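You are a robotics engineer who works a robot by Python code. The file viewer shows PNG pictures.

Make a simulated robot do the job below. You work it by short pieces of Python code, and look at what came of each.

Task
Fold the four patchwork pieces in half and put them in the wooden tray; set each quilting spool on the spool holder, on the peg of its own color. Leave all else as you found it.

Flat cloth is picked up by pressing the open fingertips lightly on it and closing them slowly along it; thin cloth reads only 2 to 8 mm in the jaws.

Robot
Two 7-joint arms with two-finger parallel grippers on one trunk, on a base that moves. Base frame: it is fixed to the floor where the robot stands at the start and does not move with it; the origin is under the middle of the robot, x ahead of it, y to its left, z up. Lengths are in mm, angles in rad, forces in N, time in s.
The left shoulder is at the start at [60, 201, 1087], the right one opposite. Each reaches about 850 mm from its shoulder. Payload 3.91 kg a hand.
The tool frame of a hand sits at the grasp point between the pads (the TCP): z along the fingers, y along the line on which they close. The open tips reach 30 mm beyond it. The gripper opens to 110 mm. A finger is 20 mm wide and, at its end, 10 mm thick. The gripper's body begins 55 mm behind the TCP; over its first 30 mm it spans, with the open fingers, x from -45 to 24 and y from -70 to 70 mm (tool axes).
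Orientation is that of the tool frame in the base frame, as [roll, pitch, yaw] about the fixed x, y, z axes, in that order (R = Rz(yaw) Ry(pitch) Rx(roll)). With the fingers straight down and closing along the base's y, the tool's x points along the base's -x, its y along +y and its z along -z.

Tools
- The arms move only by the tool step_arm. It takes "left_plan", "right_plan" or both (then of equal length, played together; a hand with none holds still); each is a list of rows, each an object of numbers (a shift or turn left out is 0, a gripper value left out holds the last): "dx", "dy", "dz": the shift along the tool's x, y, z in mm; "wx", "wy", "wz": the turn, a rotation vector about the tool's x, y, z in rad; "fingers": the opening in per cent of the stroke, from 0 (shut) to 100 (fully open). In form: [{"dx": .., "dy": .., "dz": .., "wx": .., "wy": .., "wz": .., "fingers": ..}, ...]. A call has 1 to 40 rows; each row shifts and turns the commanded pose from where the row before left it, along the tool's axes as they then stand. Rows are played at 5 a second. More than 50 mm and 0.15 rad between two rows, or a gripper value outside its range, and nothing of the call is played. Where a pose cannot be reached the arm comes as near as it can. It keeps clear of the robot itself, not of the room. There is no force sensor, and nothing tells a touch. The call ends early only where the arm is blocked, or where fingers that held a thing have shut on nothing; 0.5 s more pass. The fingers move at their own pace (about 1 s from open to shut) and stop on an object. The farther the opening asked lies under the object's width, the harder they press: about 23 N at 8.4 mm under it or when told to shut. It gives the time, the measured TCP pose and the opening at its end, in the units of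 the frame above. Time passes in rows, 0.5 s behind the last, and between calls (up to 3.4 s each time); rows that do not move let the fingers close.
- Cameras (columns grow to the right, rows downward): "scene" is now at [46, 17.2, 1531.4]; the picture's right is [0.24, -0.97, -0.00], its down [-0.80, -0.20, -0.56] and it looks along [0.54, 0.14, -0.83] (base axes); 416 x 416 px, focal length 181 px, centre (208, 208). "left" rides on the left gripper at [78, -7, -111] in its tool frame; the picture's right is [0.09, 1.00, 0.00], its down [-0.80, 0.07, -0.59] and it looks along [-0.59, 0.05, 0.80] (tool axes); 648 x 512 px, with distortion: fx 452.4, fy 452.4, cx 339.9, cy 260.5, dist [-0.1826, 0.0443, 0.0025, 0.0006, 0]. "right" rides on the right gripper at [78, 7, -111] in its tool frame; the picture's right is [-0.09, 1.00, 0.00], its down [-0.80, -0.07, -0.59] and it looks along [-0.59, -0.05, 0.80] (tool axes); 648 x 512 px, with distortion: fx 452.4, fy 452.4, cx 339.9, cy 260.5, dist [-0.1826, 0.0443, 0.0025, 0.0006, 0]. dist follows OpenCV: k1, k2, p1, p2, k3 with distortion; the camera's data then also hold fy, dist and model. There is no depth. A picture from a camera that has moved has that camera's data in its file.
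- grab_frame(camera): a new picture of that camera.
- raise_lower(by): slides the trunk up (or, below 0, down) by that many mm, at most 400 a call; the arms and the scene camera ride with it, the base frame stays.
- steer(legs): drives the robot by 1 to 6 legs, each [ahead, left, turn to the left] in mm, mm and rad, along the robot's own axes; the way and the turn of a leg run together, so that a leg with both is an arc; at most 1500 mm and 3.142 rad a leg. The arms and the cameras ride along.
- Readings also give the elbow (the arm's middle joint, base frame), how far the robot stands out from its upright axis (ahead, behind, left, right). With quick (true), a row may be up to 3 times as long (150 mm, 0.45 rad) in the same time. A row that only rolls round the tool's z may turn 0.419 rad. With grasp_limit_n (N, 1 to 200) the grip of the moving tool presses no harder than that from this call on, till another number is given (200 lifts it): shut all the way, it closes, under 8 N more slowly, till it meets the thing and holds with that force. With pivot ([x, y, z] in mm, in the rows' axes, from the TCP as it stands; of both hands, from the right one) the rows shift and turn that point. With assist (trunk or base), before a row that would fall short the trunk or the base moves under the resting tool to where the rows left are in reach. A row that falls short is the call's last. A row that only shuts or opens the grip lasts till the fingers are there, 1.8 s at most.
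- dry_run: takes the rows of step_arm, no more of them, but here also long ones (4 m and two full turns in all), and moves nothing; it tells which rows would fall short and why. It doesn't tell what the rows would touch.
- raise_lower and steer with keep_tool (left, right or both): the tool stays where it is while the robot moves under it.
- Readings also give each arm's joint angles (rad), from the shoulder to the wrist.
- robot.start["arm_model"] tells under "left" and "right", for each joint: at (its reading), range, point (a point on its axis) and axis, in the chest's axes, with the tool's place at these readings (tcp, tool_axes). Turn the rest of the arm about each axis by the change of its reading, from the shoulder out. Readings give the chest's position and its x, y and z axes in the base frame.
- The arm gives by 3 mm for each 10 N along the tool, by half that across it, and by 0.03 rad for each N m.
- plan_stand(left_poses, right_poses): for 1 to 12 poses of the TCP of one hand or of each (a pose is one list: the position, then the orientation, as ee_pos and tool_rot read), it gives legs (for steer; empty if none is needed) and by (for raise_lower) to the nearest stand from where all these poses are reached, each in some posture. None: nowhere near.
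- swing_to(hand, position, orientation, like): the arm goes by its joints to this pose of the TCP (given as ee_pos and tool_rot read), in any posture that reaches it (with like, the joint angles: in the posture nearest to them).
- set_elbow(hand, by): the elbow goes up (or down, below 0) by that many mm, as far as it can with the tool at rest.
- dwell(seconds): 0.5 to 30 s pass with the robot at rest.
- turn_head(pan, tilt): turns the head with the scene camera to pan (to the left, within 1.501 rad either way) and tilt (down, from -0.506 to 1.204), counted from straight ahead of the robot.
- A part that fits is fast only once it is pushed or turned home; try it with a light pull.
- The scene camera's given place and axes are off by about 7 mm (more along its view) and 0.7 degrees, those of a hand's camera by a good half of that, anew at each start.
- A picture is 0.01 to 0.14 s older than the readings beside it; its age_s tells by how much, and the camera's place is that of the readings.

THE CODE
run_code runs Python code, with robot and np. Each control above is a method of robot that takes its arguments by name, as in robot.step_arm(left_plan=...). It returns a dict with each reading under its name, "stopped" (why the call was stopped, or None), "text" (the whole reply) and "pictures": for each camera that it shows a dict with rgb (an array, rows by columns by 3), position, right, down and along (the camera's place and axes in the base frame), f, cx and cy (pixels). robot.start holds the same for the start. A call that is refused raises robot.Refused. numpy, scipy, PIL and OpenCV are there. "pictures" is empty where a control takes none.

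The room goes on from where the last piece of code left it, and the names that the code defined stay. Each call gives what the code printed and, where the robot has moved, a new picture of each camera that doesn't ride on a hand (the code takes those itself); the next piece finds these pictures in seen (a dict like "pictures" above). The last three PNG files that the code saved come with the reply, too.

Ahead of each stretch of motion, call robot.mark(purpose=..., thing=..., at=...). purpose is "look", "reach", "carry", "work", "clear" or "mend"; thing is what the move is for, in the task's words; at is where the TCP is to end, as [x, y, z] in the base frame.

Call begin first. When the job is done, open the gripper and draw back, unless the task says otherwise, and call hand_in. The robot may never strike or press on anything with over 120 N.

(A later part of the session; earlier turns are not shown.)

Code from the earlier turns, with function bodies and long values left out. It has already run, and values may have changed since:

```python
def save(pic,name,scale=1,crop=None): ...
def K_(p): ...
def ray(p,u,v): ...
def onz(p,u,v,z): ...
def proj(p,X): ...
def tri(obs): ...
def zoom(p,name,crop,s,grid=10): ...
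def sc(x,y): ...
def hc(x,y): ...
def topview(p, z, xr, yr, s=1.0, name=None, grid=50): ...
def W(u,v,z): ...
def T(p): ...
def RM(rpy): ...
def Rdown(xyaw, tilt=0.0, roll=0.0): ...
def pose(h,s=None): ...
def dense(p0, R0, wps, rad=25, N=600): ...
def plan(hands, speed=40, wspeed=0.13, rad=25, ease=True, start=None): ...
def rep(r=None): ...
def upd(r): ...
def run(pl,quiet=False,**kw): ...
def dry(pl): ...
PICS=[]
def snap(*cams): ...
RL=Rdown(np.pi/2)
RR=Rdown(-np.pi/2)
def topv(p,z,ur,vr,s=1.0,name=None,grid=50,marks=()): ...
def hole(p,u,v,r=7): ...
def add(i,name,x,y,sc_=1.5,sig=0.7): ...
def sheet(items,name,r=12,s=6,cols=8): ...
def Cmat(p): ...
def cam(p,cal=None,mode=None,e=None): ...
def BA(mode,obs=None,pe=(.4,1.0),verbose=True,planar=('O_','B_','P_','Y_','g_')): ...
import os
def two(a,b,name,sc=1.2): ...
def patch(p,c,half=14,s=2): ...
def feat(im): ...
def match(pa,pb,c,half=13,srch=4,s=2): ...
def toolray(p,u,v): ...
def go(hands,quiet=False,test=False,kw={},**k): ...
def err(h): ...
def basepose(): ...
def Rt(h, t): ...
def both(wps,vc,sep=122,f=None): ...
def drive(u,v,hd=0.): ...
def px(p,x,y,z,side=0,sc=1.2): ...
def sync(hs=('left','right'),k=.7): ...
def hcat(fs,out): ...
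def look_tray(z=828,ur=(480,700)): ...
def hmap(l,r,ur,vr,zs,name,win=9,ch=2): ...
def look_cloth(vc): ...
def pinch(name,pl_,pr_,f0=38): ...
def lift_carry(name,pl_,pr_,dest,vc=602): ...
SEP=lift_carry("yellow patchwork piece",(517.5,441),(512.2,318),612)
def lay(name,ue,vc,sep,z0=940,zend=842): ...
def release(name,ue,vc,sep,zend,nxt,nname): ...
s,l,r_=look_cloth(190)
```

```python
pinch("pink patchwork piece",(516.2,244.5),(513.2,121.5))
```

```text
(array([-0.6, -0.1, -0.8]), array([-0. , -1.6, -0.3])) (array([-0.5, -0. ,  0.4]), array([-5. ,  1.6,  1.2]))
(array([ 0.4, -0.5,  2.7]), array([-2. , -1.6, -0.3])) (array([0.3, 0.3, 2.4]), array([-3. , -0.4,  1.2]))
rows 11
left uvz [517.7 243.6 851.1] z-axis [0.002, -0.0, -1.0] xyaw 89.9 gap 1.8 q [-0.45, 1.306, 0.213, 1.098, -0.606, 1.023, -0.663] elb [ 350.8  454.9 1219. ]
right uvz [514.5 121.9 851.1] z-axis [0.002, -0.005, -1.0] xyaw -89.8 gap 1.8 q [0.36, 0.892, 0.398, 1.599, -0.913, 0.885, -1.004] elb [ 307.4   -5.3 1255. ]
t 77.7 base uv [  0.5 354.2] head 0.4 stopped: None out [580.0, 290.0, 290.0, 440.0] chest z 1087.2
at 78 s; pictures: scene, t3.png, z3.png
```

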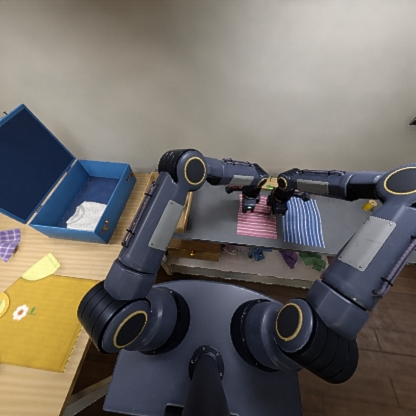

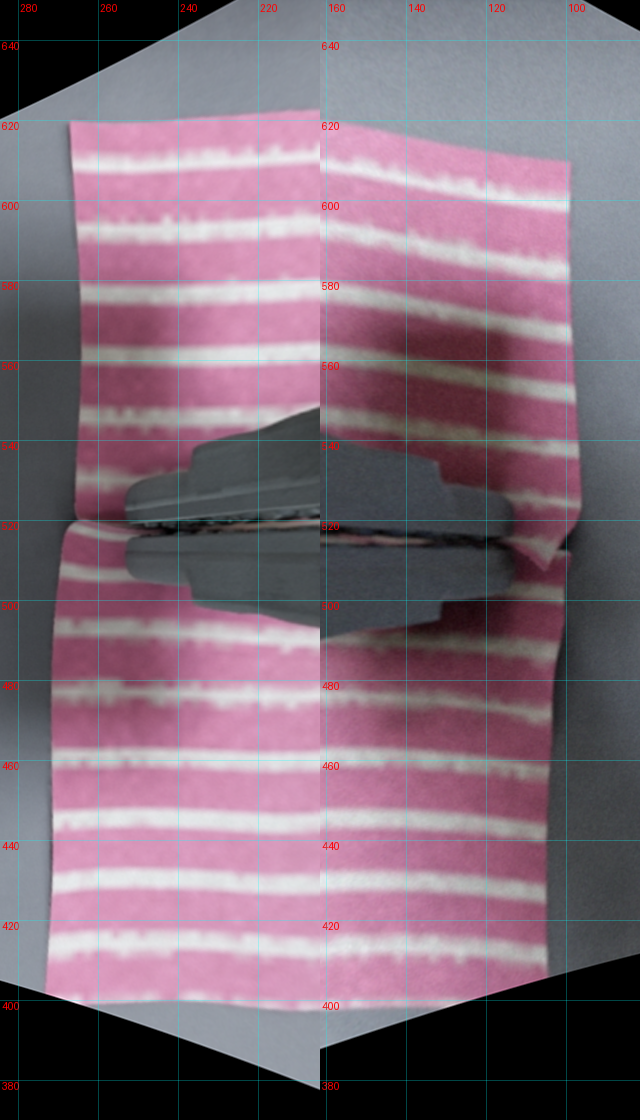

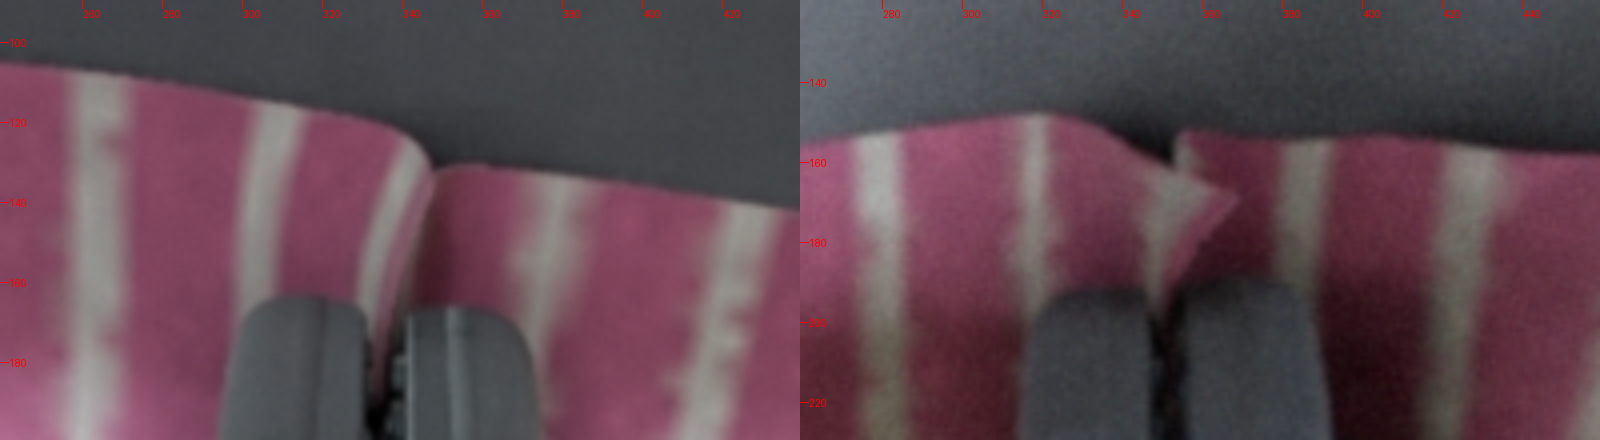

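```python
SEP=lift_carry("pink patchwork piece",(516.2,244.5),(513.2,121.5),588,vc=604)
s,l,r_=snap('scene','left','right');two(l,r_,'lr.png');zoom(s,'s1.png',(125,150,215,240),10)
```

```text
rows 22
left uvz [ 577.2  665.3 1026.9] z-axis [0.389, -0.003, -0.921] xyaw 89.8 gap 1.8 q [0.286, 0.51, 0.234, 1.525, -0.586, 0.744, -1.398] elb [ 212.9  701.3 1347. ]
right uvz [ 576.1  542.7 1026.3] z-axis [0.387, -0.005, -0.922] xyaw -90.1 gap 1.8 q [-0.593, 1.232, 0.424, 0.808, -0.997, 1.248, -0.506] elb [ 322.9  284.1 1253. ]
t 83.2 base uv [  0.5 354.2] head 0.4 stopped: None out [610.0, 290.0, 420.0, 300.0] chest z 1086.2
at 83 s; pictures: scene, lr.png, s1.png
```

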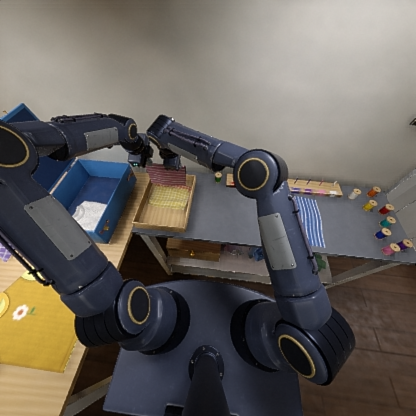

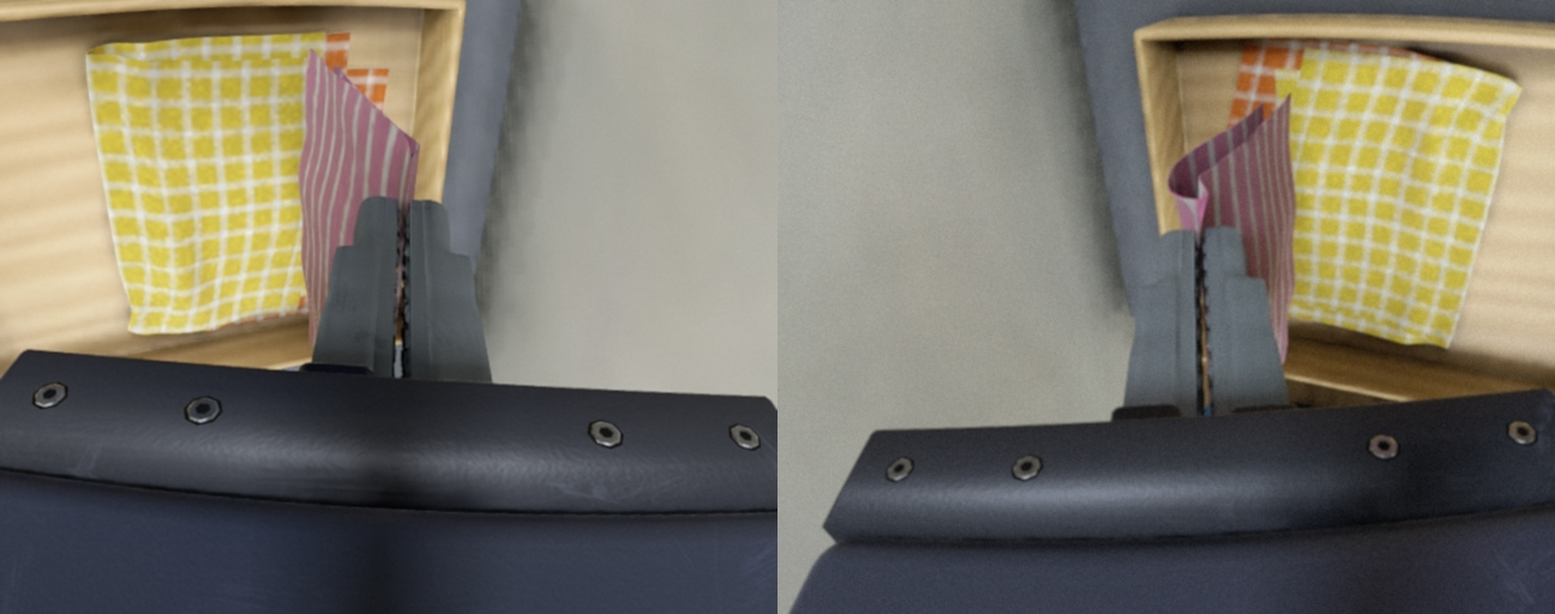

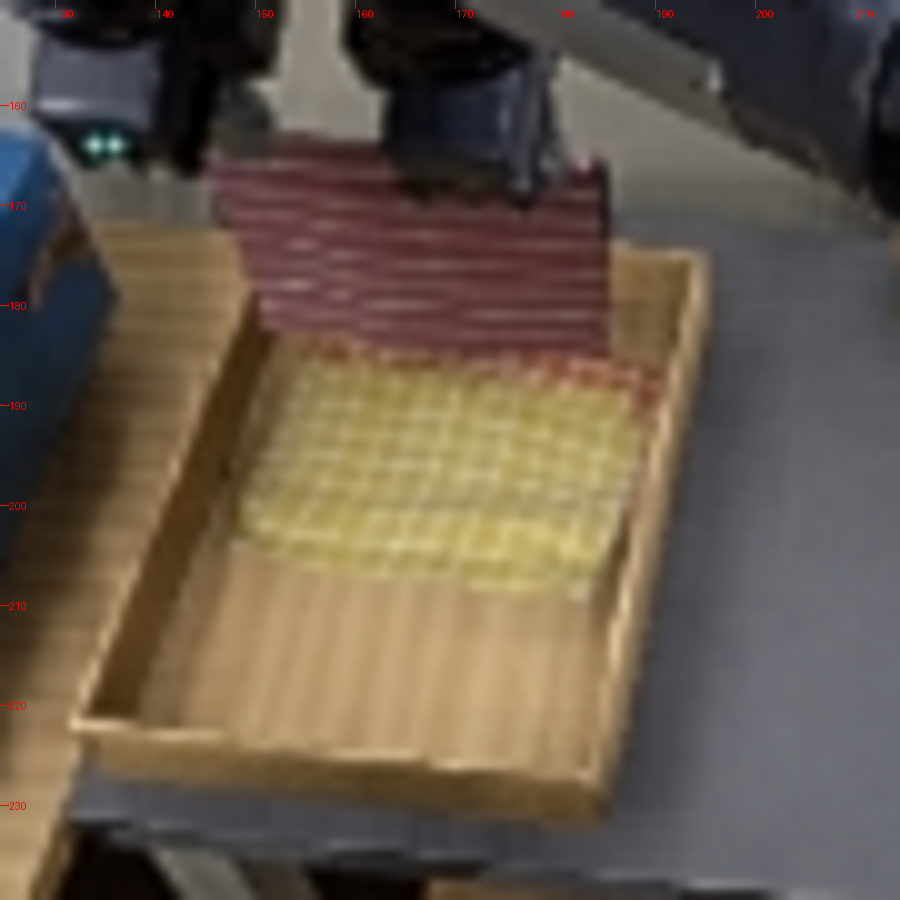

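```python
print(px(l,311,48,884),px(r_,1291,93,884,1),px(r_,1264,105,900,1))
def lay(name,ue,vc,sep,z0=940,zend=842,t=.3,test=False):
    if not test: robot.mark(purpose="carry",thing=name,at=W(ue-10,vc+sep/2,zend+28).tolist())
    go(both([(ue+116,z0,.38),(ue+90,z0-21,.36),(ue+16,zend+2,t),(ue,zend,t)],vc,sep),speed=[22,12,14,8],rad=10,test=test)
    if not test: print(err('left'),err('right'))
lay("pink patchwork piece",473,602,SEP,z0=946,test=True)
lay("pink patchwork piece",473,602,SEP,z0=946)
s,l,r_=look_tray(ur=(430,670))
```

```text
[590.7 694.7 884. ] [587.7 522.4 884. ] [595.8 524.  900. ]
17 every row is in reach
rows 17
left uvz [464.4 663.  871.5] z-axis [0.294, -0.005, -0.956] xyaw 90.0 gap 1.8 q [0.251, 0.599, -0.051, 1.962, -0.827, 0.271, -1.152] elb [ 239.6  696.8 1333. ]
right uvz [464.2 540.3 870.7] z-axis [0.297, -0.004, -0.955] xyaw -89.9 gap 1.8 q [-0.593, 1.276, 0.342, 1.307, -1.093, 0.927, -0.077] elb [ 327.2  291.5 1241. ]
t 87.2 base uv [  0.5 354.2] head 0.4 stopped: None out [510.0, 290.0, 410.0, 300.0] chest z 1087.1
(array([ 0.2, -0.5,  0.8]), array([-5. ,  1.4, -0.4])) (array([ 0.1, -0.2,  0. ]), array([-5. , -1.6,  1.2]))
at 87 s; pictures: scene, t3.png, z3.png
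```

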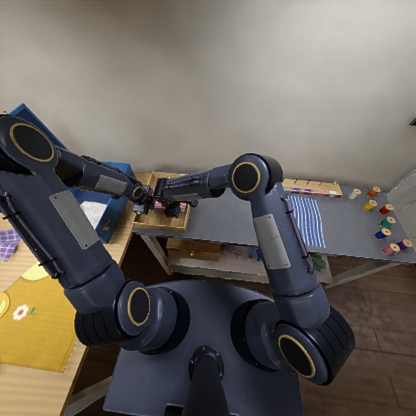

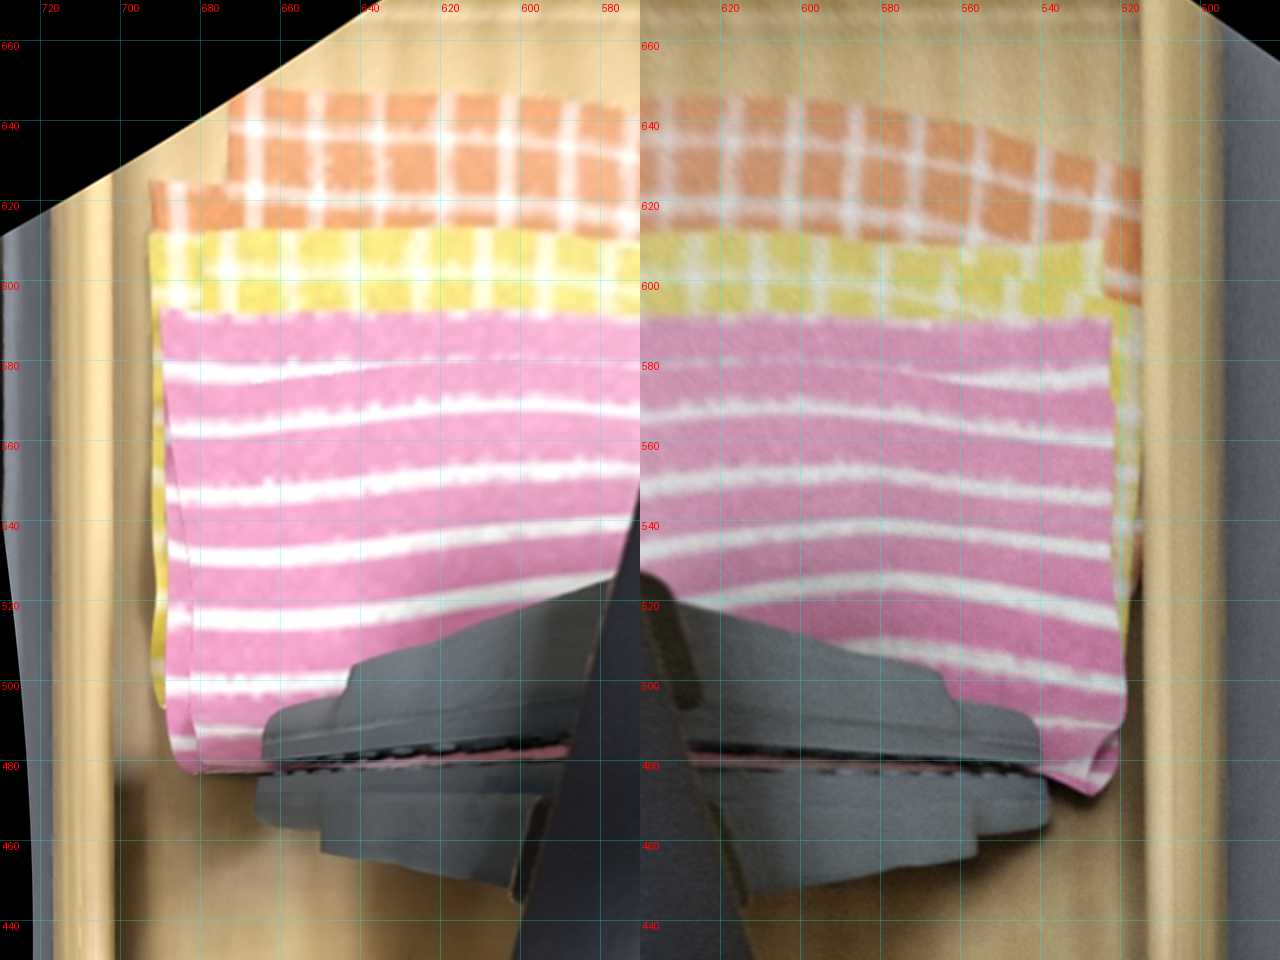

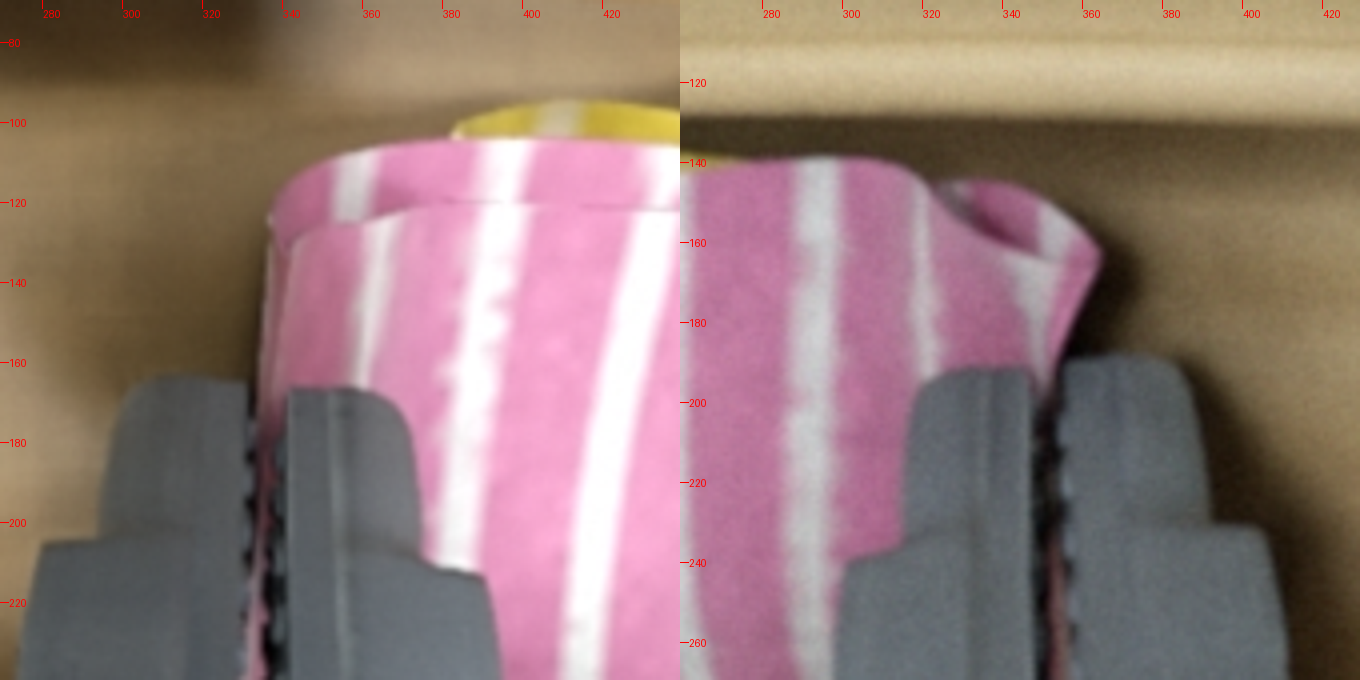

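```python
def release(name,ue,vc,sep,zend,t=.3):
    robot.mark(purpose="clear",thing=name,at=W(ue-10,vc+sep/2,955).tolist())
    go(both([(ue-2,zend,t,22),(ue-6,zend+2,t,22),(ue-16,zend+22,t,22),(ue-4,930,t*.7,38)],vc,sep),speed=[1,2,10,30],rad=8,ease=False,quiet=True)
    s,l,r_=look_tray(ur=(400,680));os.rename('t3.png','tray.png');os.remove('z3.png');sync()
release("pink patchwork piece",473,602,SEP,842)
robot.mark(purpose="reach",thing="blue patchwork piece",at=W(512,52,985).tolist())
drive(0,283,np.radians(.4))
w=both([(512,955,0,38)],-8,sep=120)
r=go(w,speed=45,test=True)
if 'every row' in r['text']:
    go(w,speed=45);sync();s,l,r_=look_cloth(-8)
```

```text
left uvz [462.5 591.4 960.2] z-axis [0.208, -0.002, -0.978] xyaw 90.0 gap 41.8 q [0.325, 0.408, 0.161, 1.878, -0.604, 0.663, -1.356] elb [ 181.9  631.5 1363. ]
right uvz [462.6 468.2 959.2] z-axis [0.21, 0.0, -0.978] xyaw -89.9 gap 41.8 q [-0.562, 1.155, 0.471, 1.229, -0.937, 1.147, -0.257] elb [ 320.4  191.2 1271. ]
t 91.6 base uv [ -1.  284.9] head 0.7 stopped: None out [510.0, 290.0, 420.0, 300.0] chest z 1086.0
err (array([0., 0., 0.]), array([-2. ,  1.5, -5.1])) (array([0., 0., 0.]), array([ 0. , -0.5, -6. ]))
14 every row is in reach
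rows 14
left uvz [509.   50.5 985.5] z-axis [0.004, 0.002, -1.0] xyaw 89.7 gap 41.8 q [-0.724, 1.431, 0.269, 0.469, -0.511, 1.522, -0.693] elb [ 308.3  293.7 1206. ]
right uvz [509.7 -68.1 984.6] z-axis [0.004, 0.004, -1.0] xyaw -90.3 gap 41.8 q [0.567, 0.6, 0.503, 1.471, -0.682, 1.164, -1.417] elb [ 221.8 -109.5 1313. ]
t 95.6 base uv [ -1. 285.] head 0.7 stopped: None out [570.0, 290.0, 300.0, 470.0] chest z 1086.1
at 96 s; pictures: scene, tray.png, t3.png
```

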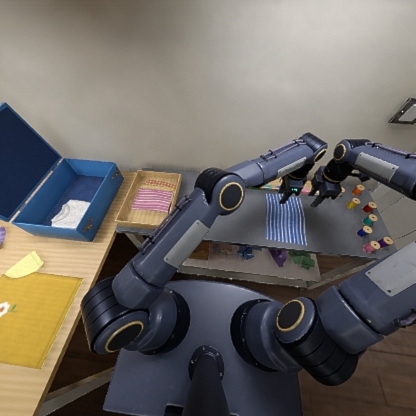

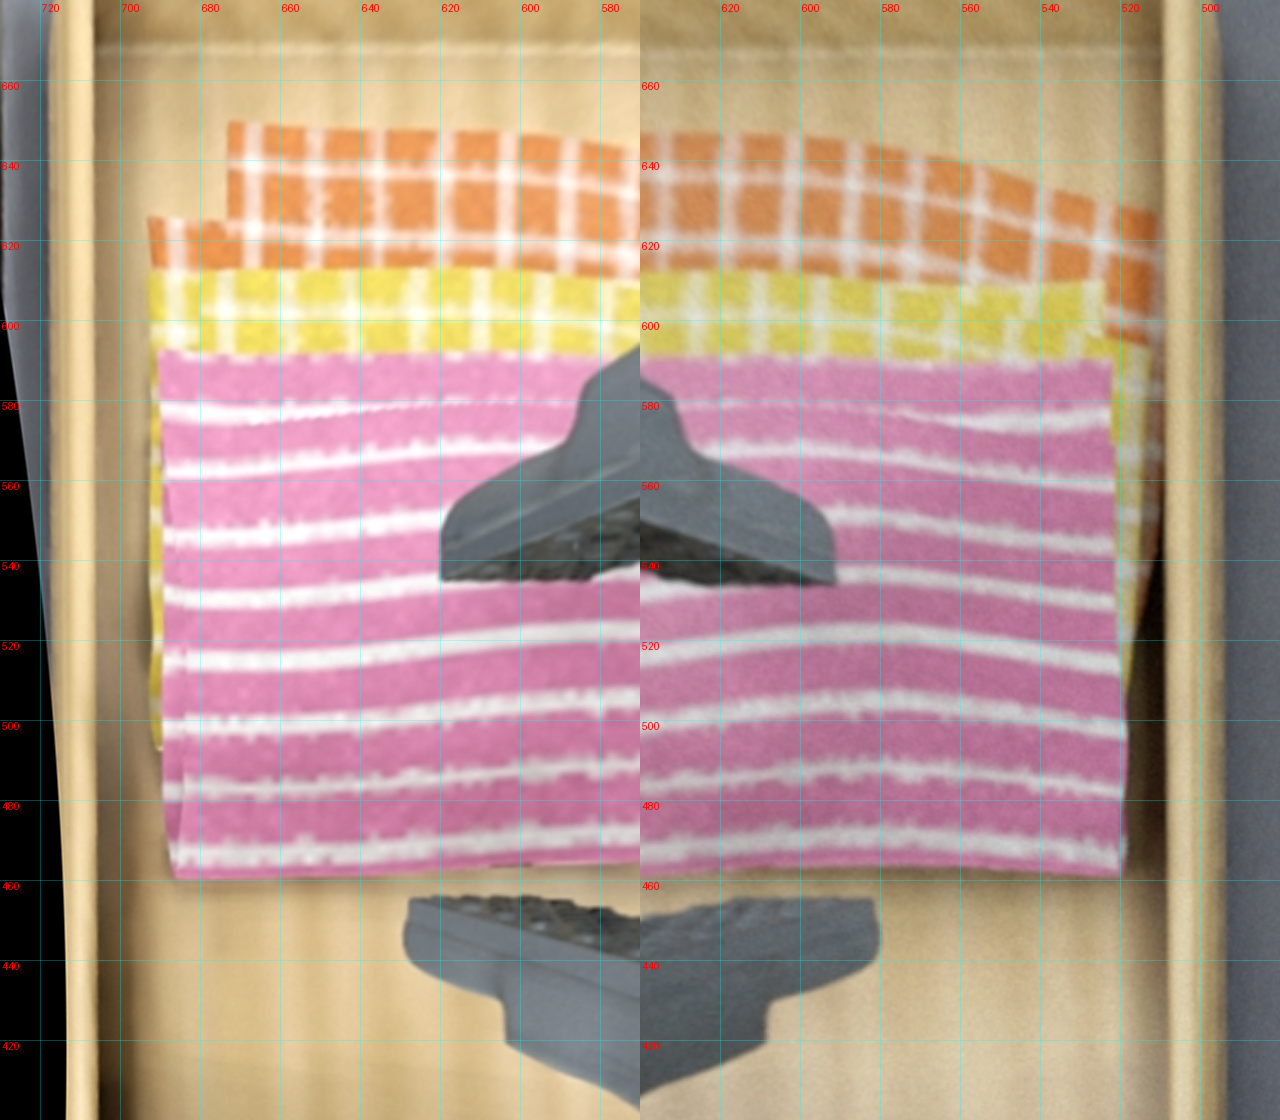

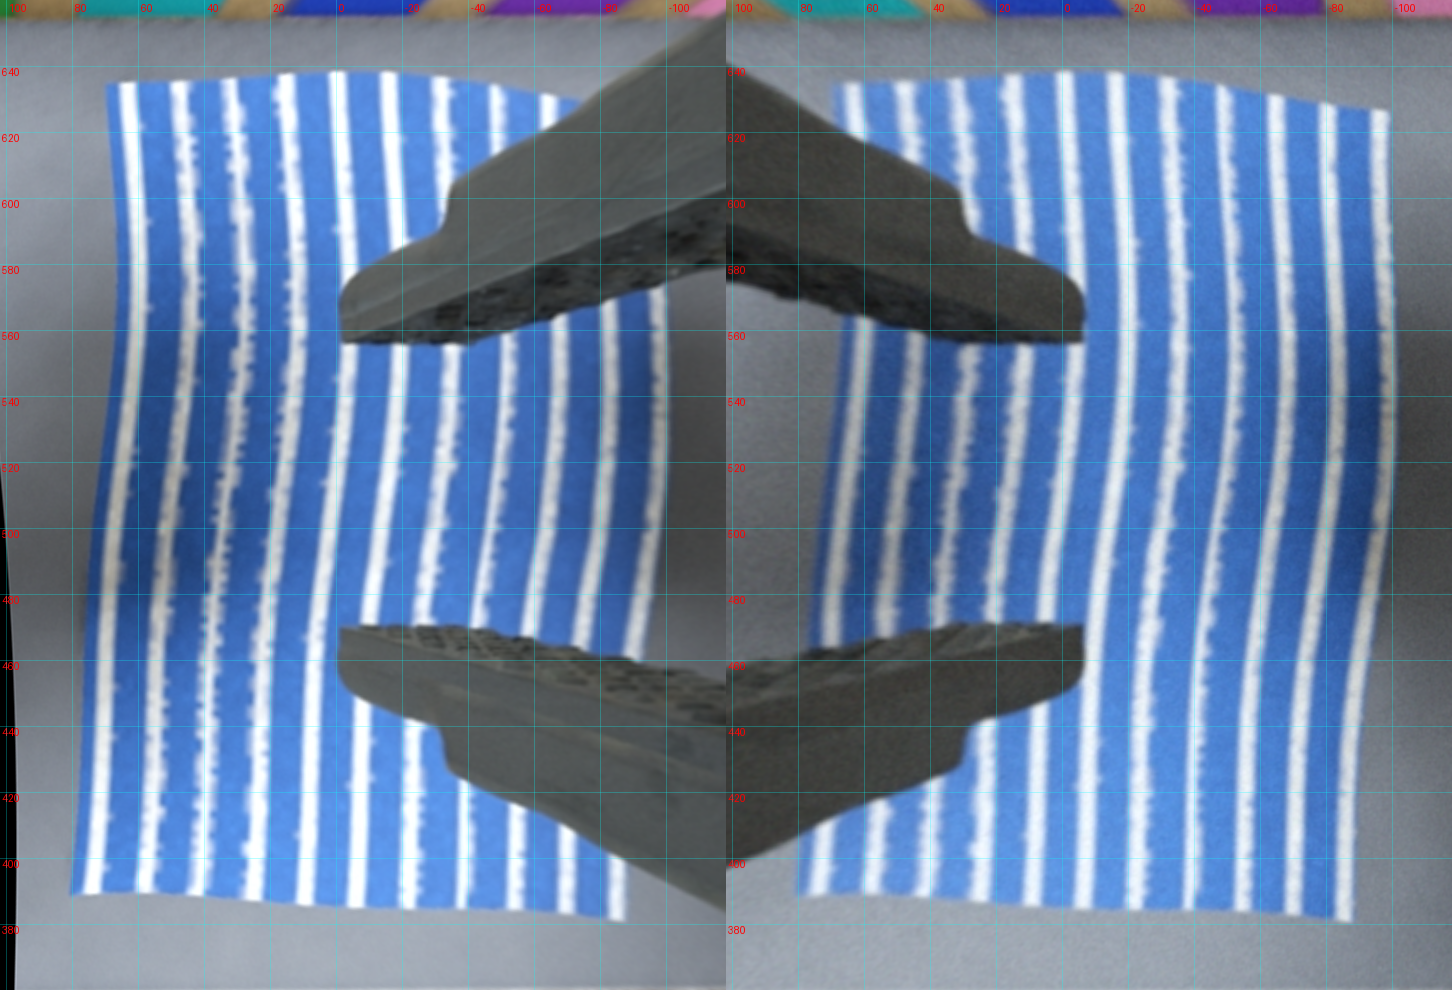

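```python
pl_,pr_=(517.3,47),(511.5,-75)
w={'left':[(W(*pl_,850),RL),(W(*pl_,1030),RL)],'right':[(W(*pr_,850),RR),(W(*pr_,1030),RR)]}
b=both([(560,1000,.38),(559,948,.38),(443,842,.3)],602,122)
go({h:w[h]+b[h] for h in w},speed=48,test=True)
pinch("blue patchwork piece",pl_,pr_)
```

```text
24 every row is in reach
(array([ 0.1, -0.1, -0.6]), array([2. , 8.6, 1.7])) (array([-0.5, -0.1, -0.2]), array([-2. ,  3.6, -3.8]))
(array([0.5, 0.2, 2.6]), array([2. , 5.6, 3.7])) (array([-0.3,  0.2,  2.4]), array([-2. ,  1.6, -3.8]))
rows 11
left uvz [517.5  47.3 851.1] z-axis [-0.0, -0.005, -1.0] xyaw 89.9 gap 8.6 q [-0.668, 1.637, 0.239, 0.463, -0.524, 1.311, -0.698] elb [ 322.6  282.2 1136. ]
right uvz [512.1 -74.6 851. ] z-axis [0.006, -0.004, -1.0] xyaw -90.1 gap 6.8 q [0.593, 0.838, 0.4, 1.501, -0.841, 0.902, -1.339] elb [ 269.6 -126.7 1250. ]
t 106.2 base uv [ -1. 285.] head 0.7 stopped: None out [570.0, 290.0, 300.0, 490.0] chest z 1085.3
at 106 s; pictures: scene, t3.png, z3.png
```

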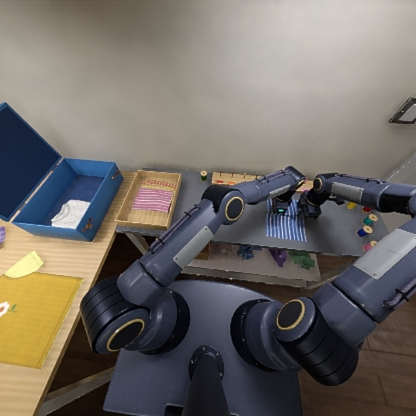

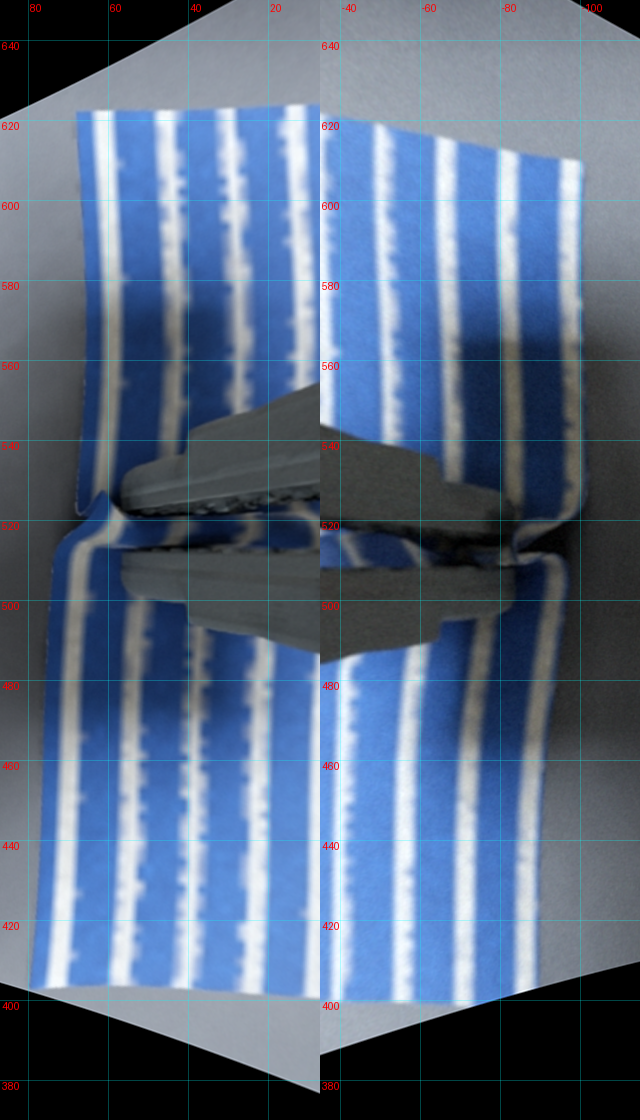

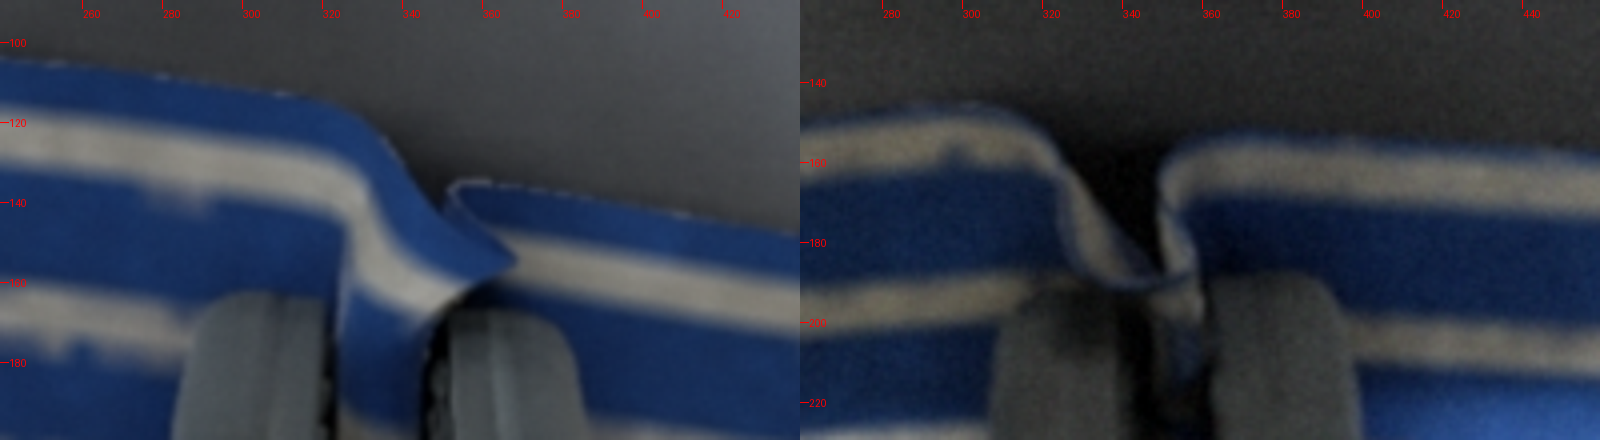

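```python
name="blue patchwork piece"
SEP=float(np.hypot(pl_[0]-pr_[0],pl_[1]-pr_[1]))
robot.mark(purpose="work",thing=name,at=W(512,55,1030).tolist())
a=both([(512,1000,0),],-8,SEP);b=both([(557,1000,.38)],603,SEP)
w={'left':[(W(*pl_,852),RL),(W(*pl_,880),RL)]+a['left']+b['left'],'right':[(W(*pr_,852),RR),(W(*pr_,880),RR)]+a['right']+b['right']}
go(w,speed=[1.5,12,24,38],rad=[0,5,30]);sync()
s,l,r_=snap('scene','left','right');two(l,r_,'lr.png');zoom(s,'s1.png',(105,150,205,240),10)
```

```text
rows 29
left uvz [ 547.3  665.1 1026.7] z-axis [0.365, -0.001, -0.931] xyaw 90.2 gap 8.1 q [0.438, 0.449, 0.22, 1.524, -0.456, 0.763, -1.639] elb [ 187.7  647.8 1351. ]
right uvz [ 547.1  544.9 1027.2] z-axis [0.367, -0.001, -0.93] xyaw -90.2 gap 2.0 q [-0.761, 1.415, 0.438, 0.471, -0.967, 1.386, -0.545] elb [ 299.1  281.1 1214. ]
t 113.1 base uv [ -1. 285.] head 0.7 stopped: None out [580.0, 290.0, 480.0, 300.0] chest z 1085.7
at 113 s; pictures: scene, lr.png, s1.png
```

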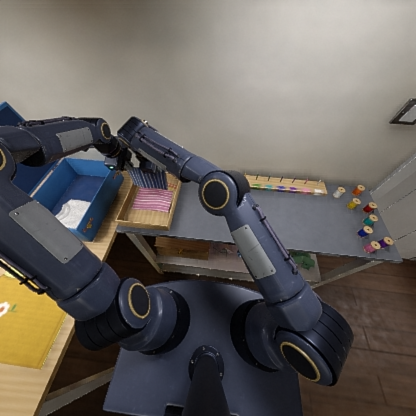

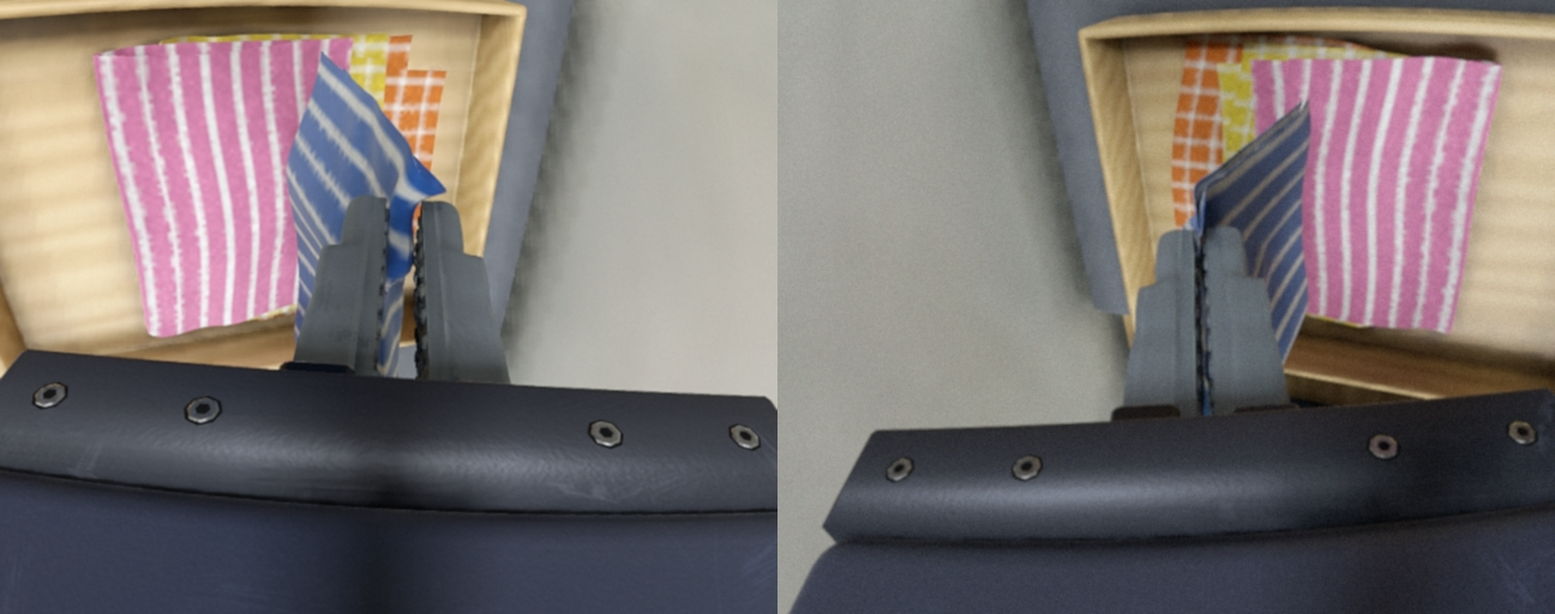

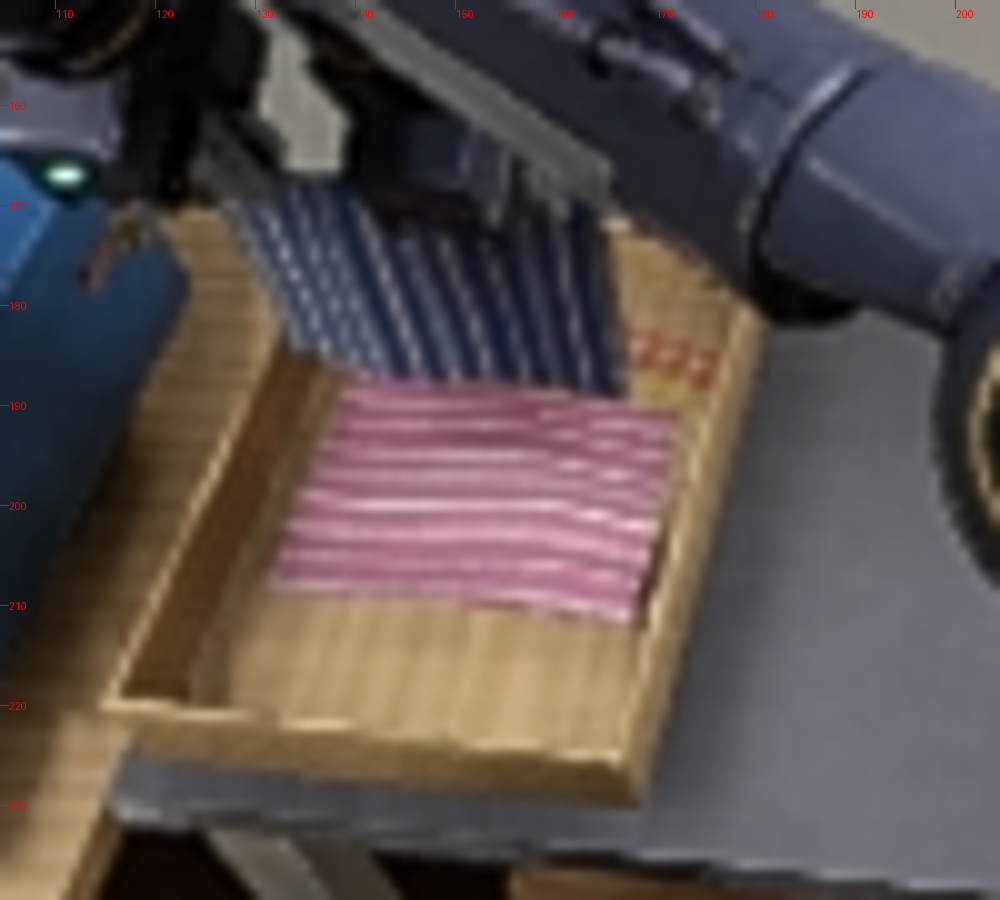

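```python
print(px(l,323,50,886),px(r_,1309,97,886,1))
lay(name,443,601,SEP-1.5,z0=950,zend=843,test=True)
lay(name,443,601,SEP-1.5,z0=950,zend=843)
s,l,r_=look_tray(ur=(400,640))
```

```text
[561.6 694.2 886. ] [547.1 526.4 886. ]
17 every row is in reach
rows 17
left uvz [433.4 661.7 872.1] z-axis [0.301, -0.006, -0.954] xyaw 89.6 gap 8.1 q [0.515, 0.529, 0.026, 1.967, -0.63, 0.257, -1.555] elb [ 202.5  663.5 1333. ]
right uvz [434.2 537.6 871.3] z-axis [0.303, -0.003, -0.953] xyaw -89.9 gap 2.0 q [-0.728, 1.395, 0.379, 1.114, -1.054, 1.023, -0.059] elb [ 306.4  270.7 1218. ]
t 117.7 base uv [ -1. 285.] head 0.7 stopped: None out [480.0, 290.0, 480.0, 300.0] chest z 1086.8
(array([-0.7,  0.4,  0.4]), array([-4. , -5.6, -7.3])) (array([ 0.1, -3.1, -0.4]), array([-4. , -7.6,  2.3]))
at 118 s; pictures: scene, t3.png, z3.png
```

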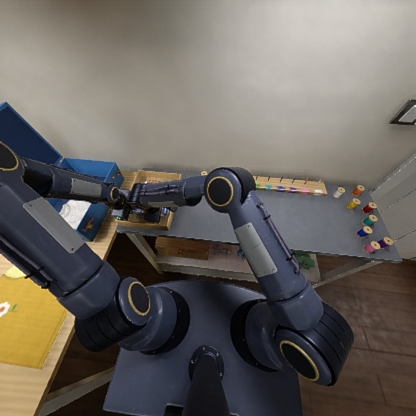

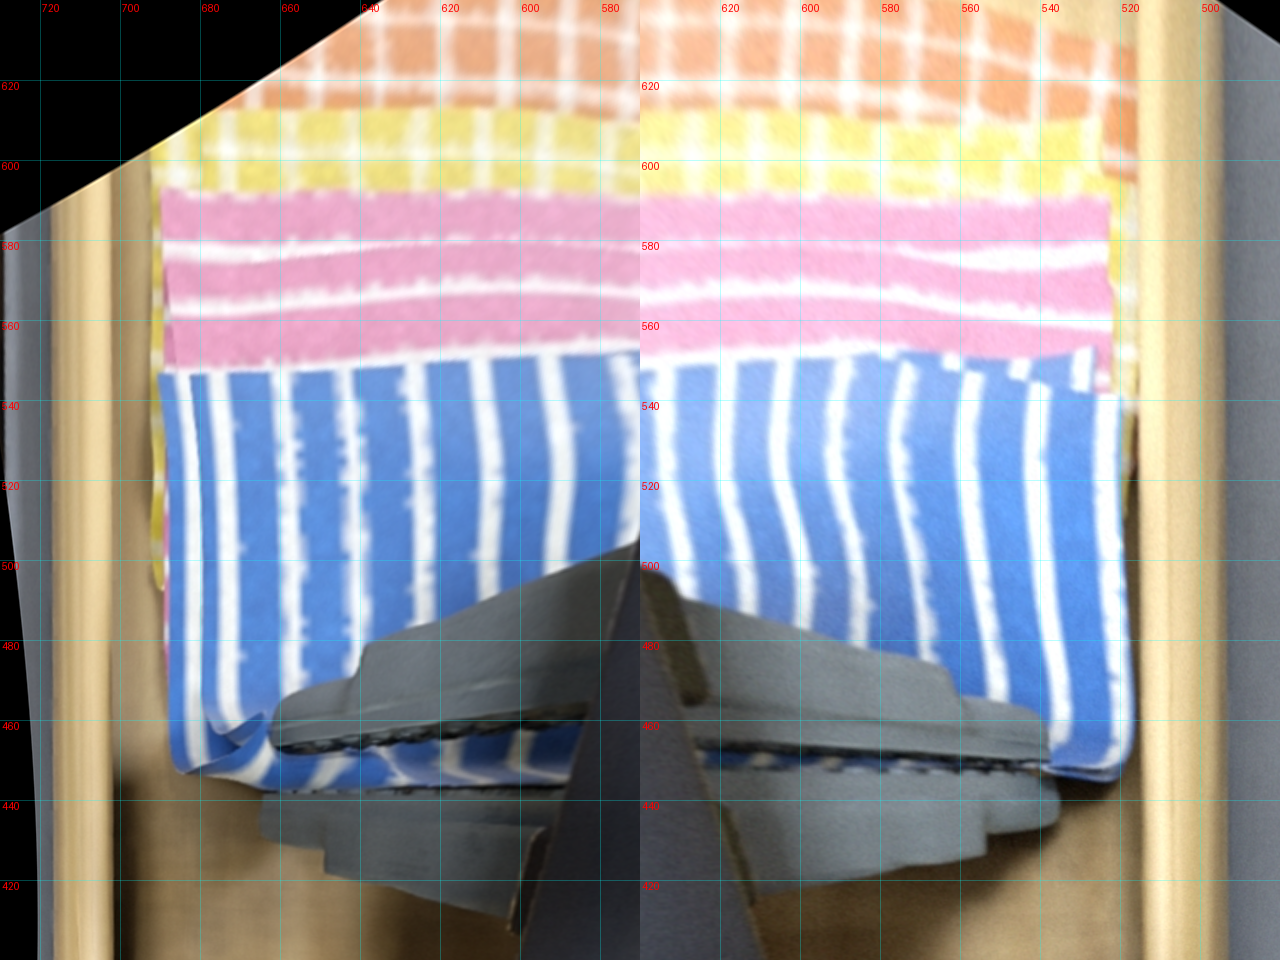

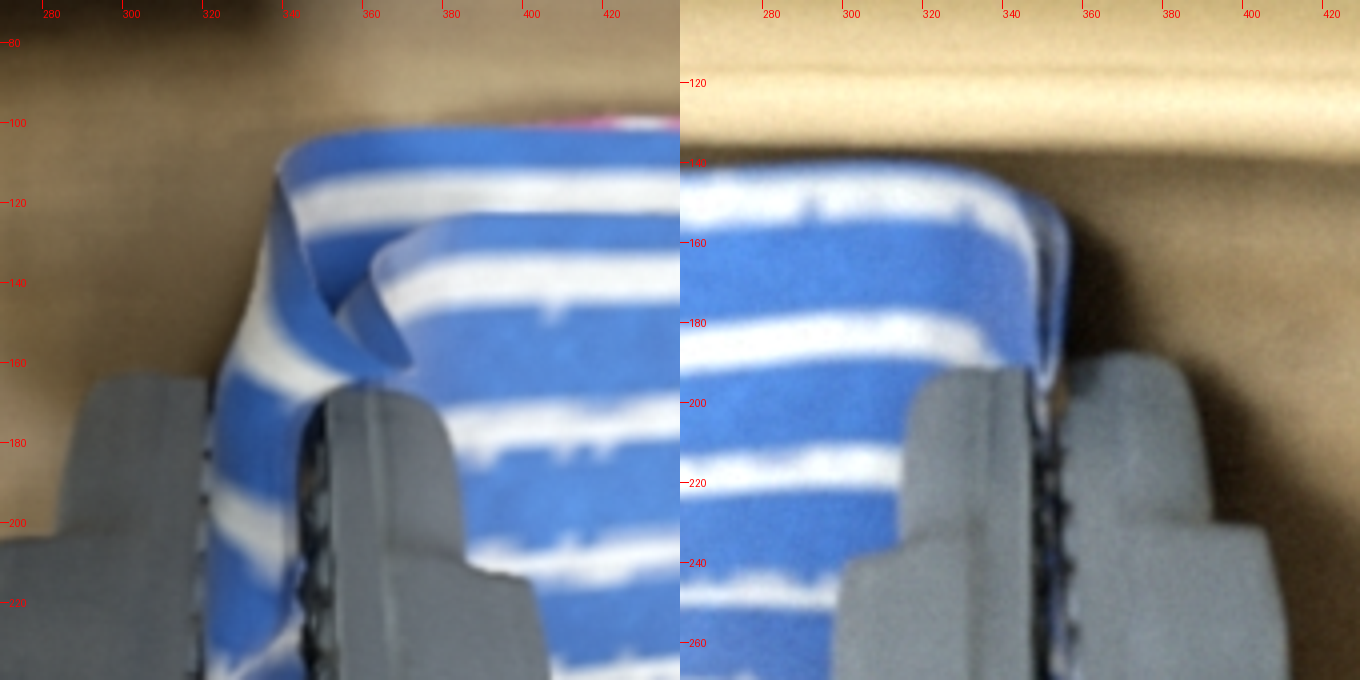

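```python
release(name,443,601,SEP-1.5,843)
rep()
l,r_=PICS[-2],PICS[-1];two(l,r_,'lr.png');zoom(PICS[-3],'s1.png',(105,150,205,240),10)
```

```text
left uvz [432.3 661.9 960.2] z-axis [0.21, -0.004, -0.978] xyaw 89.7 gap 42.2 q [0.534, 0.34, 0.171, 1.883, -0.49, 0.644, -1.649] elb [ 151.2  647.9 1366. ]
right uvz [432.2 538.1 959.6] z-axis [0.21, 0.002, -0.978] xyaw -89.9 gap 41.8 q [-0.707, 1.285, 0.496, 1.031, -0.93, 1.232, -0.215] elb [ 304.6  247.7 1249. ]
t 120.6 base uv [ -1. 285.] head 0.7 stopped: None out [480.0, 290.0, 480.0, 300.0] chest z 1086.6
at 121 s; pictures: scene, tray.png, lr.png, s1.png
```

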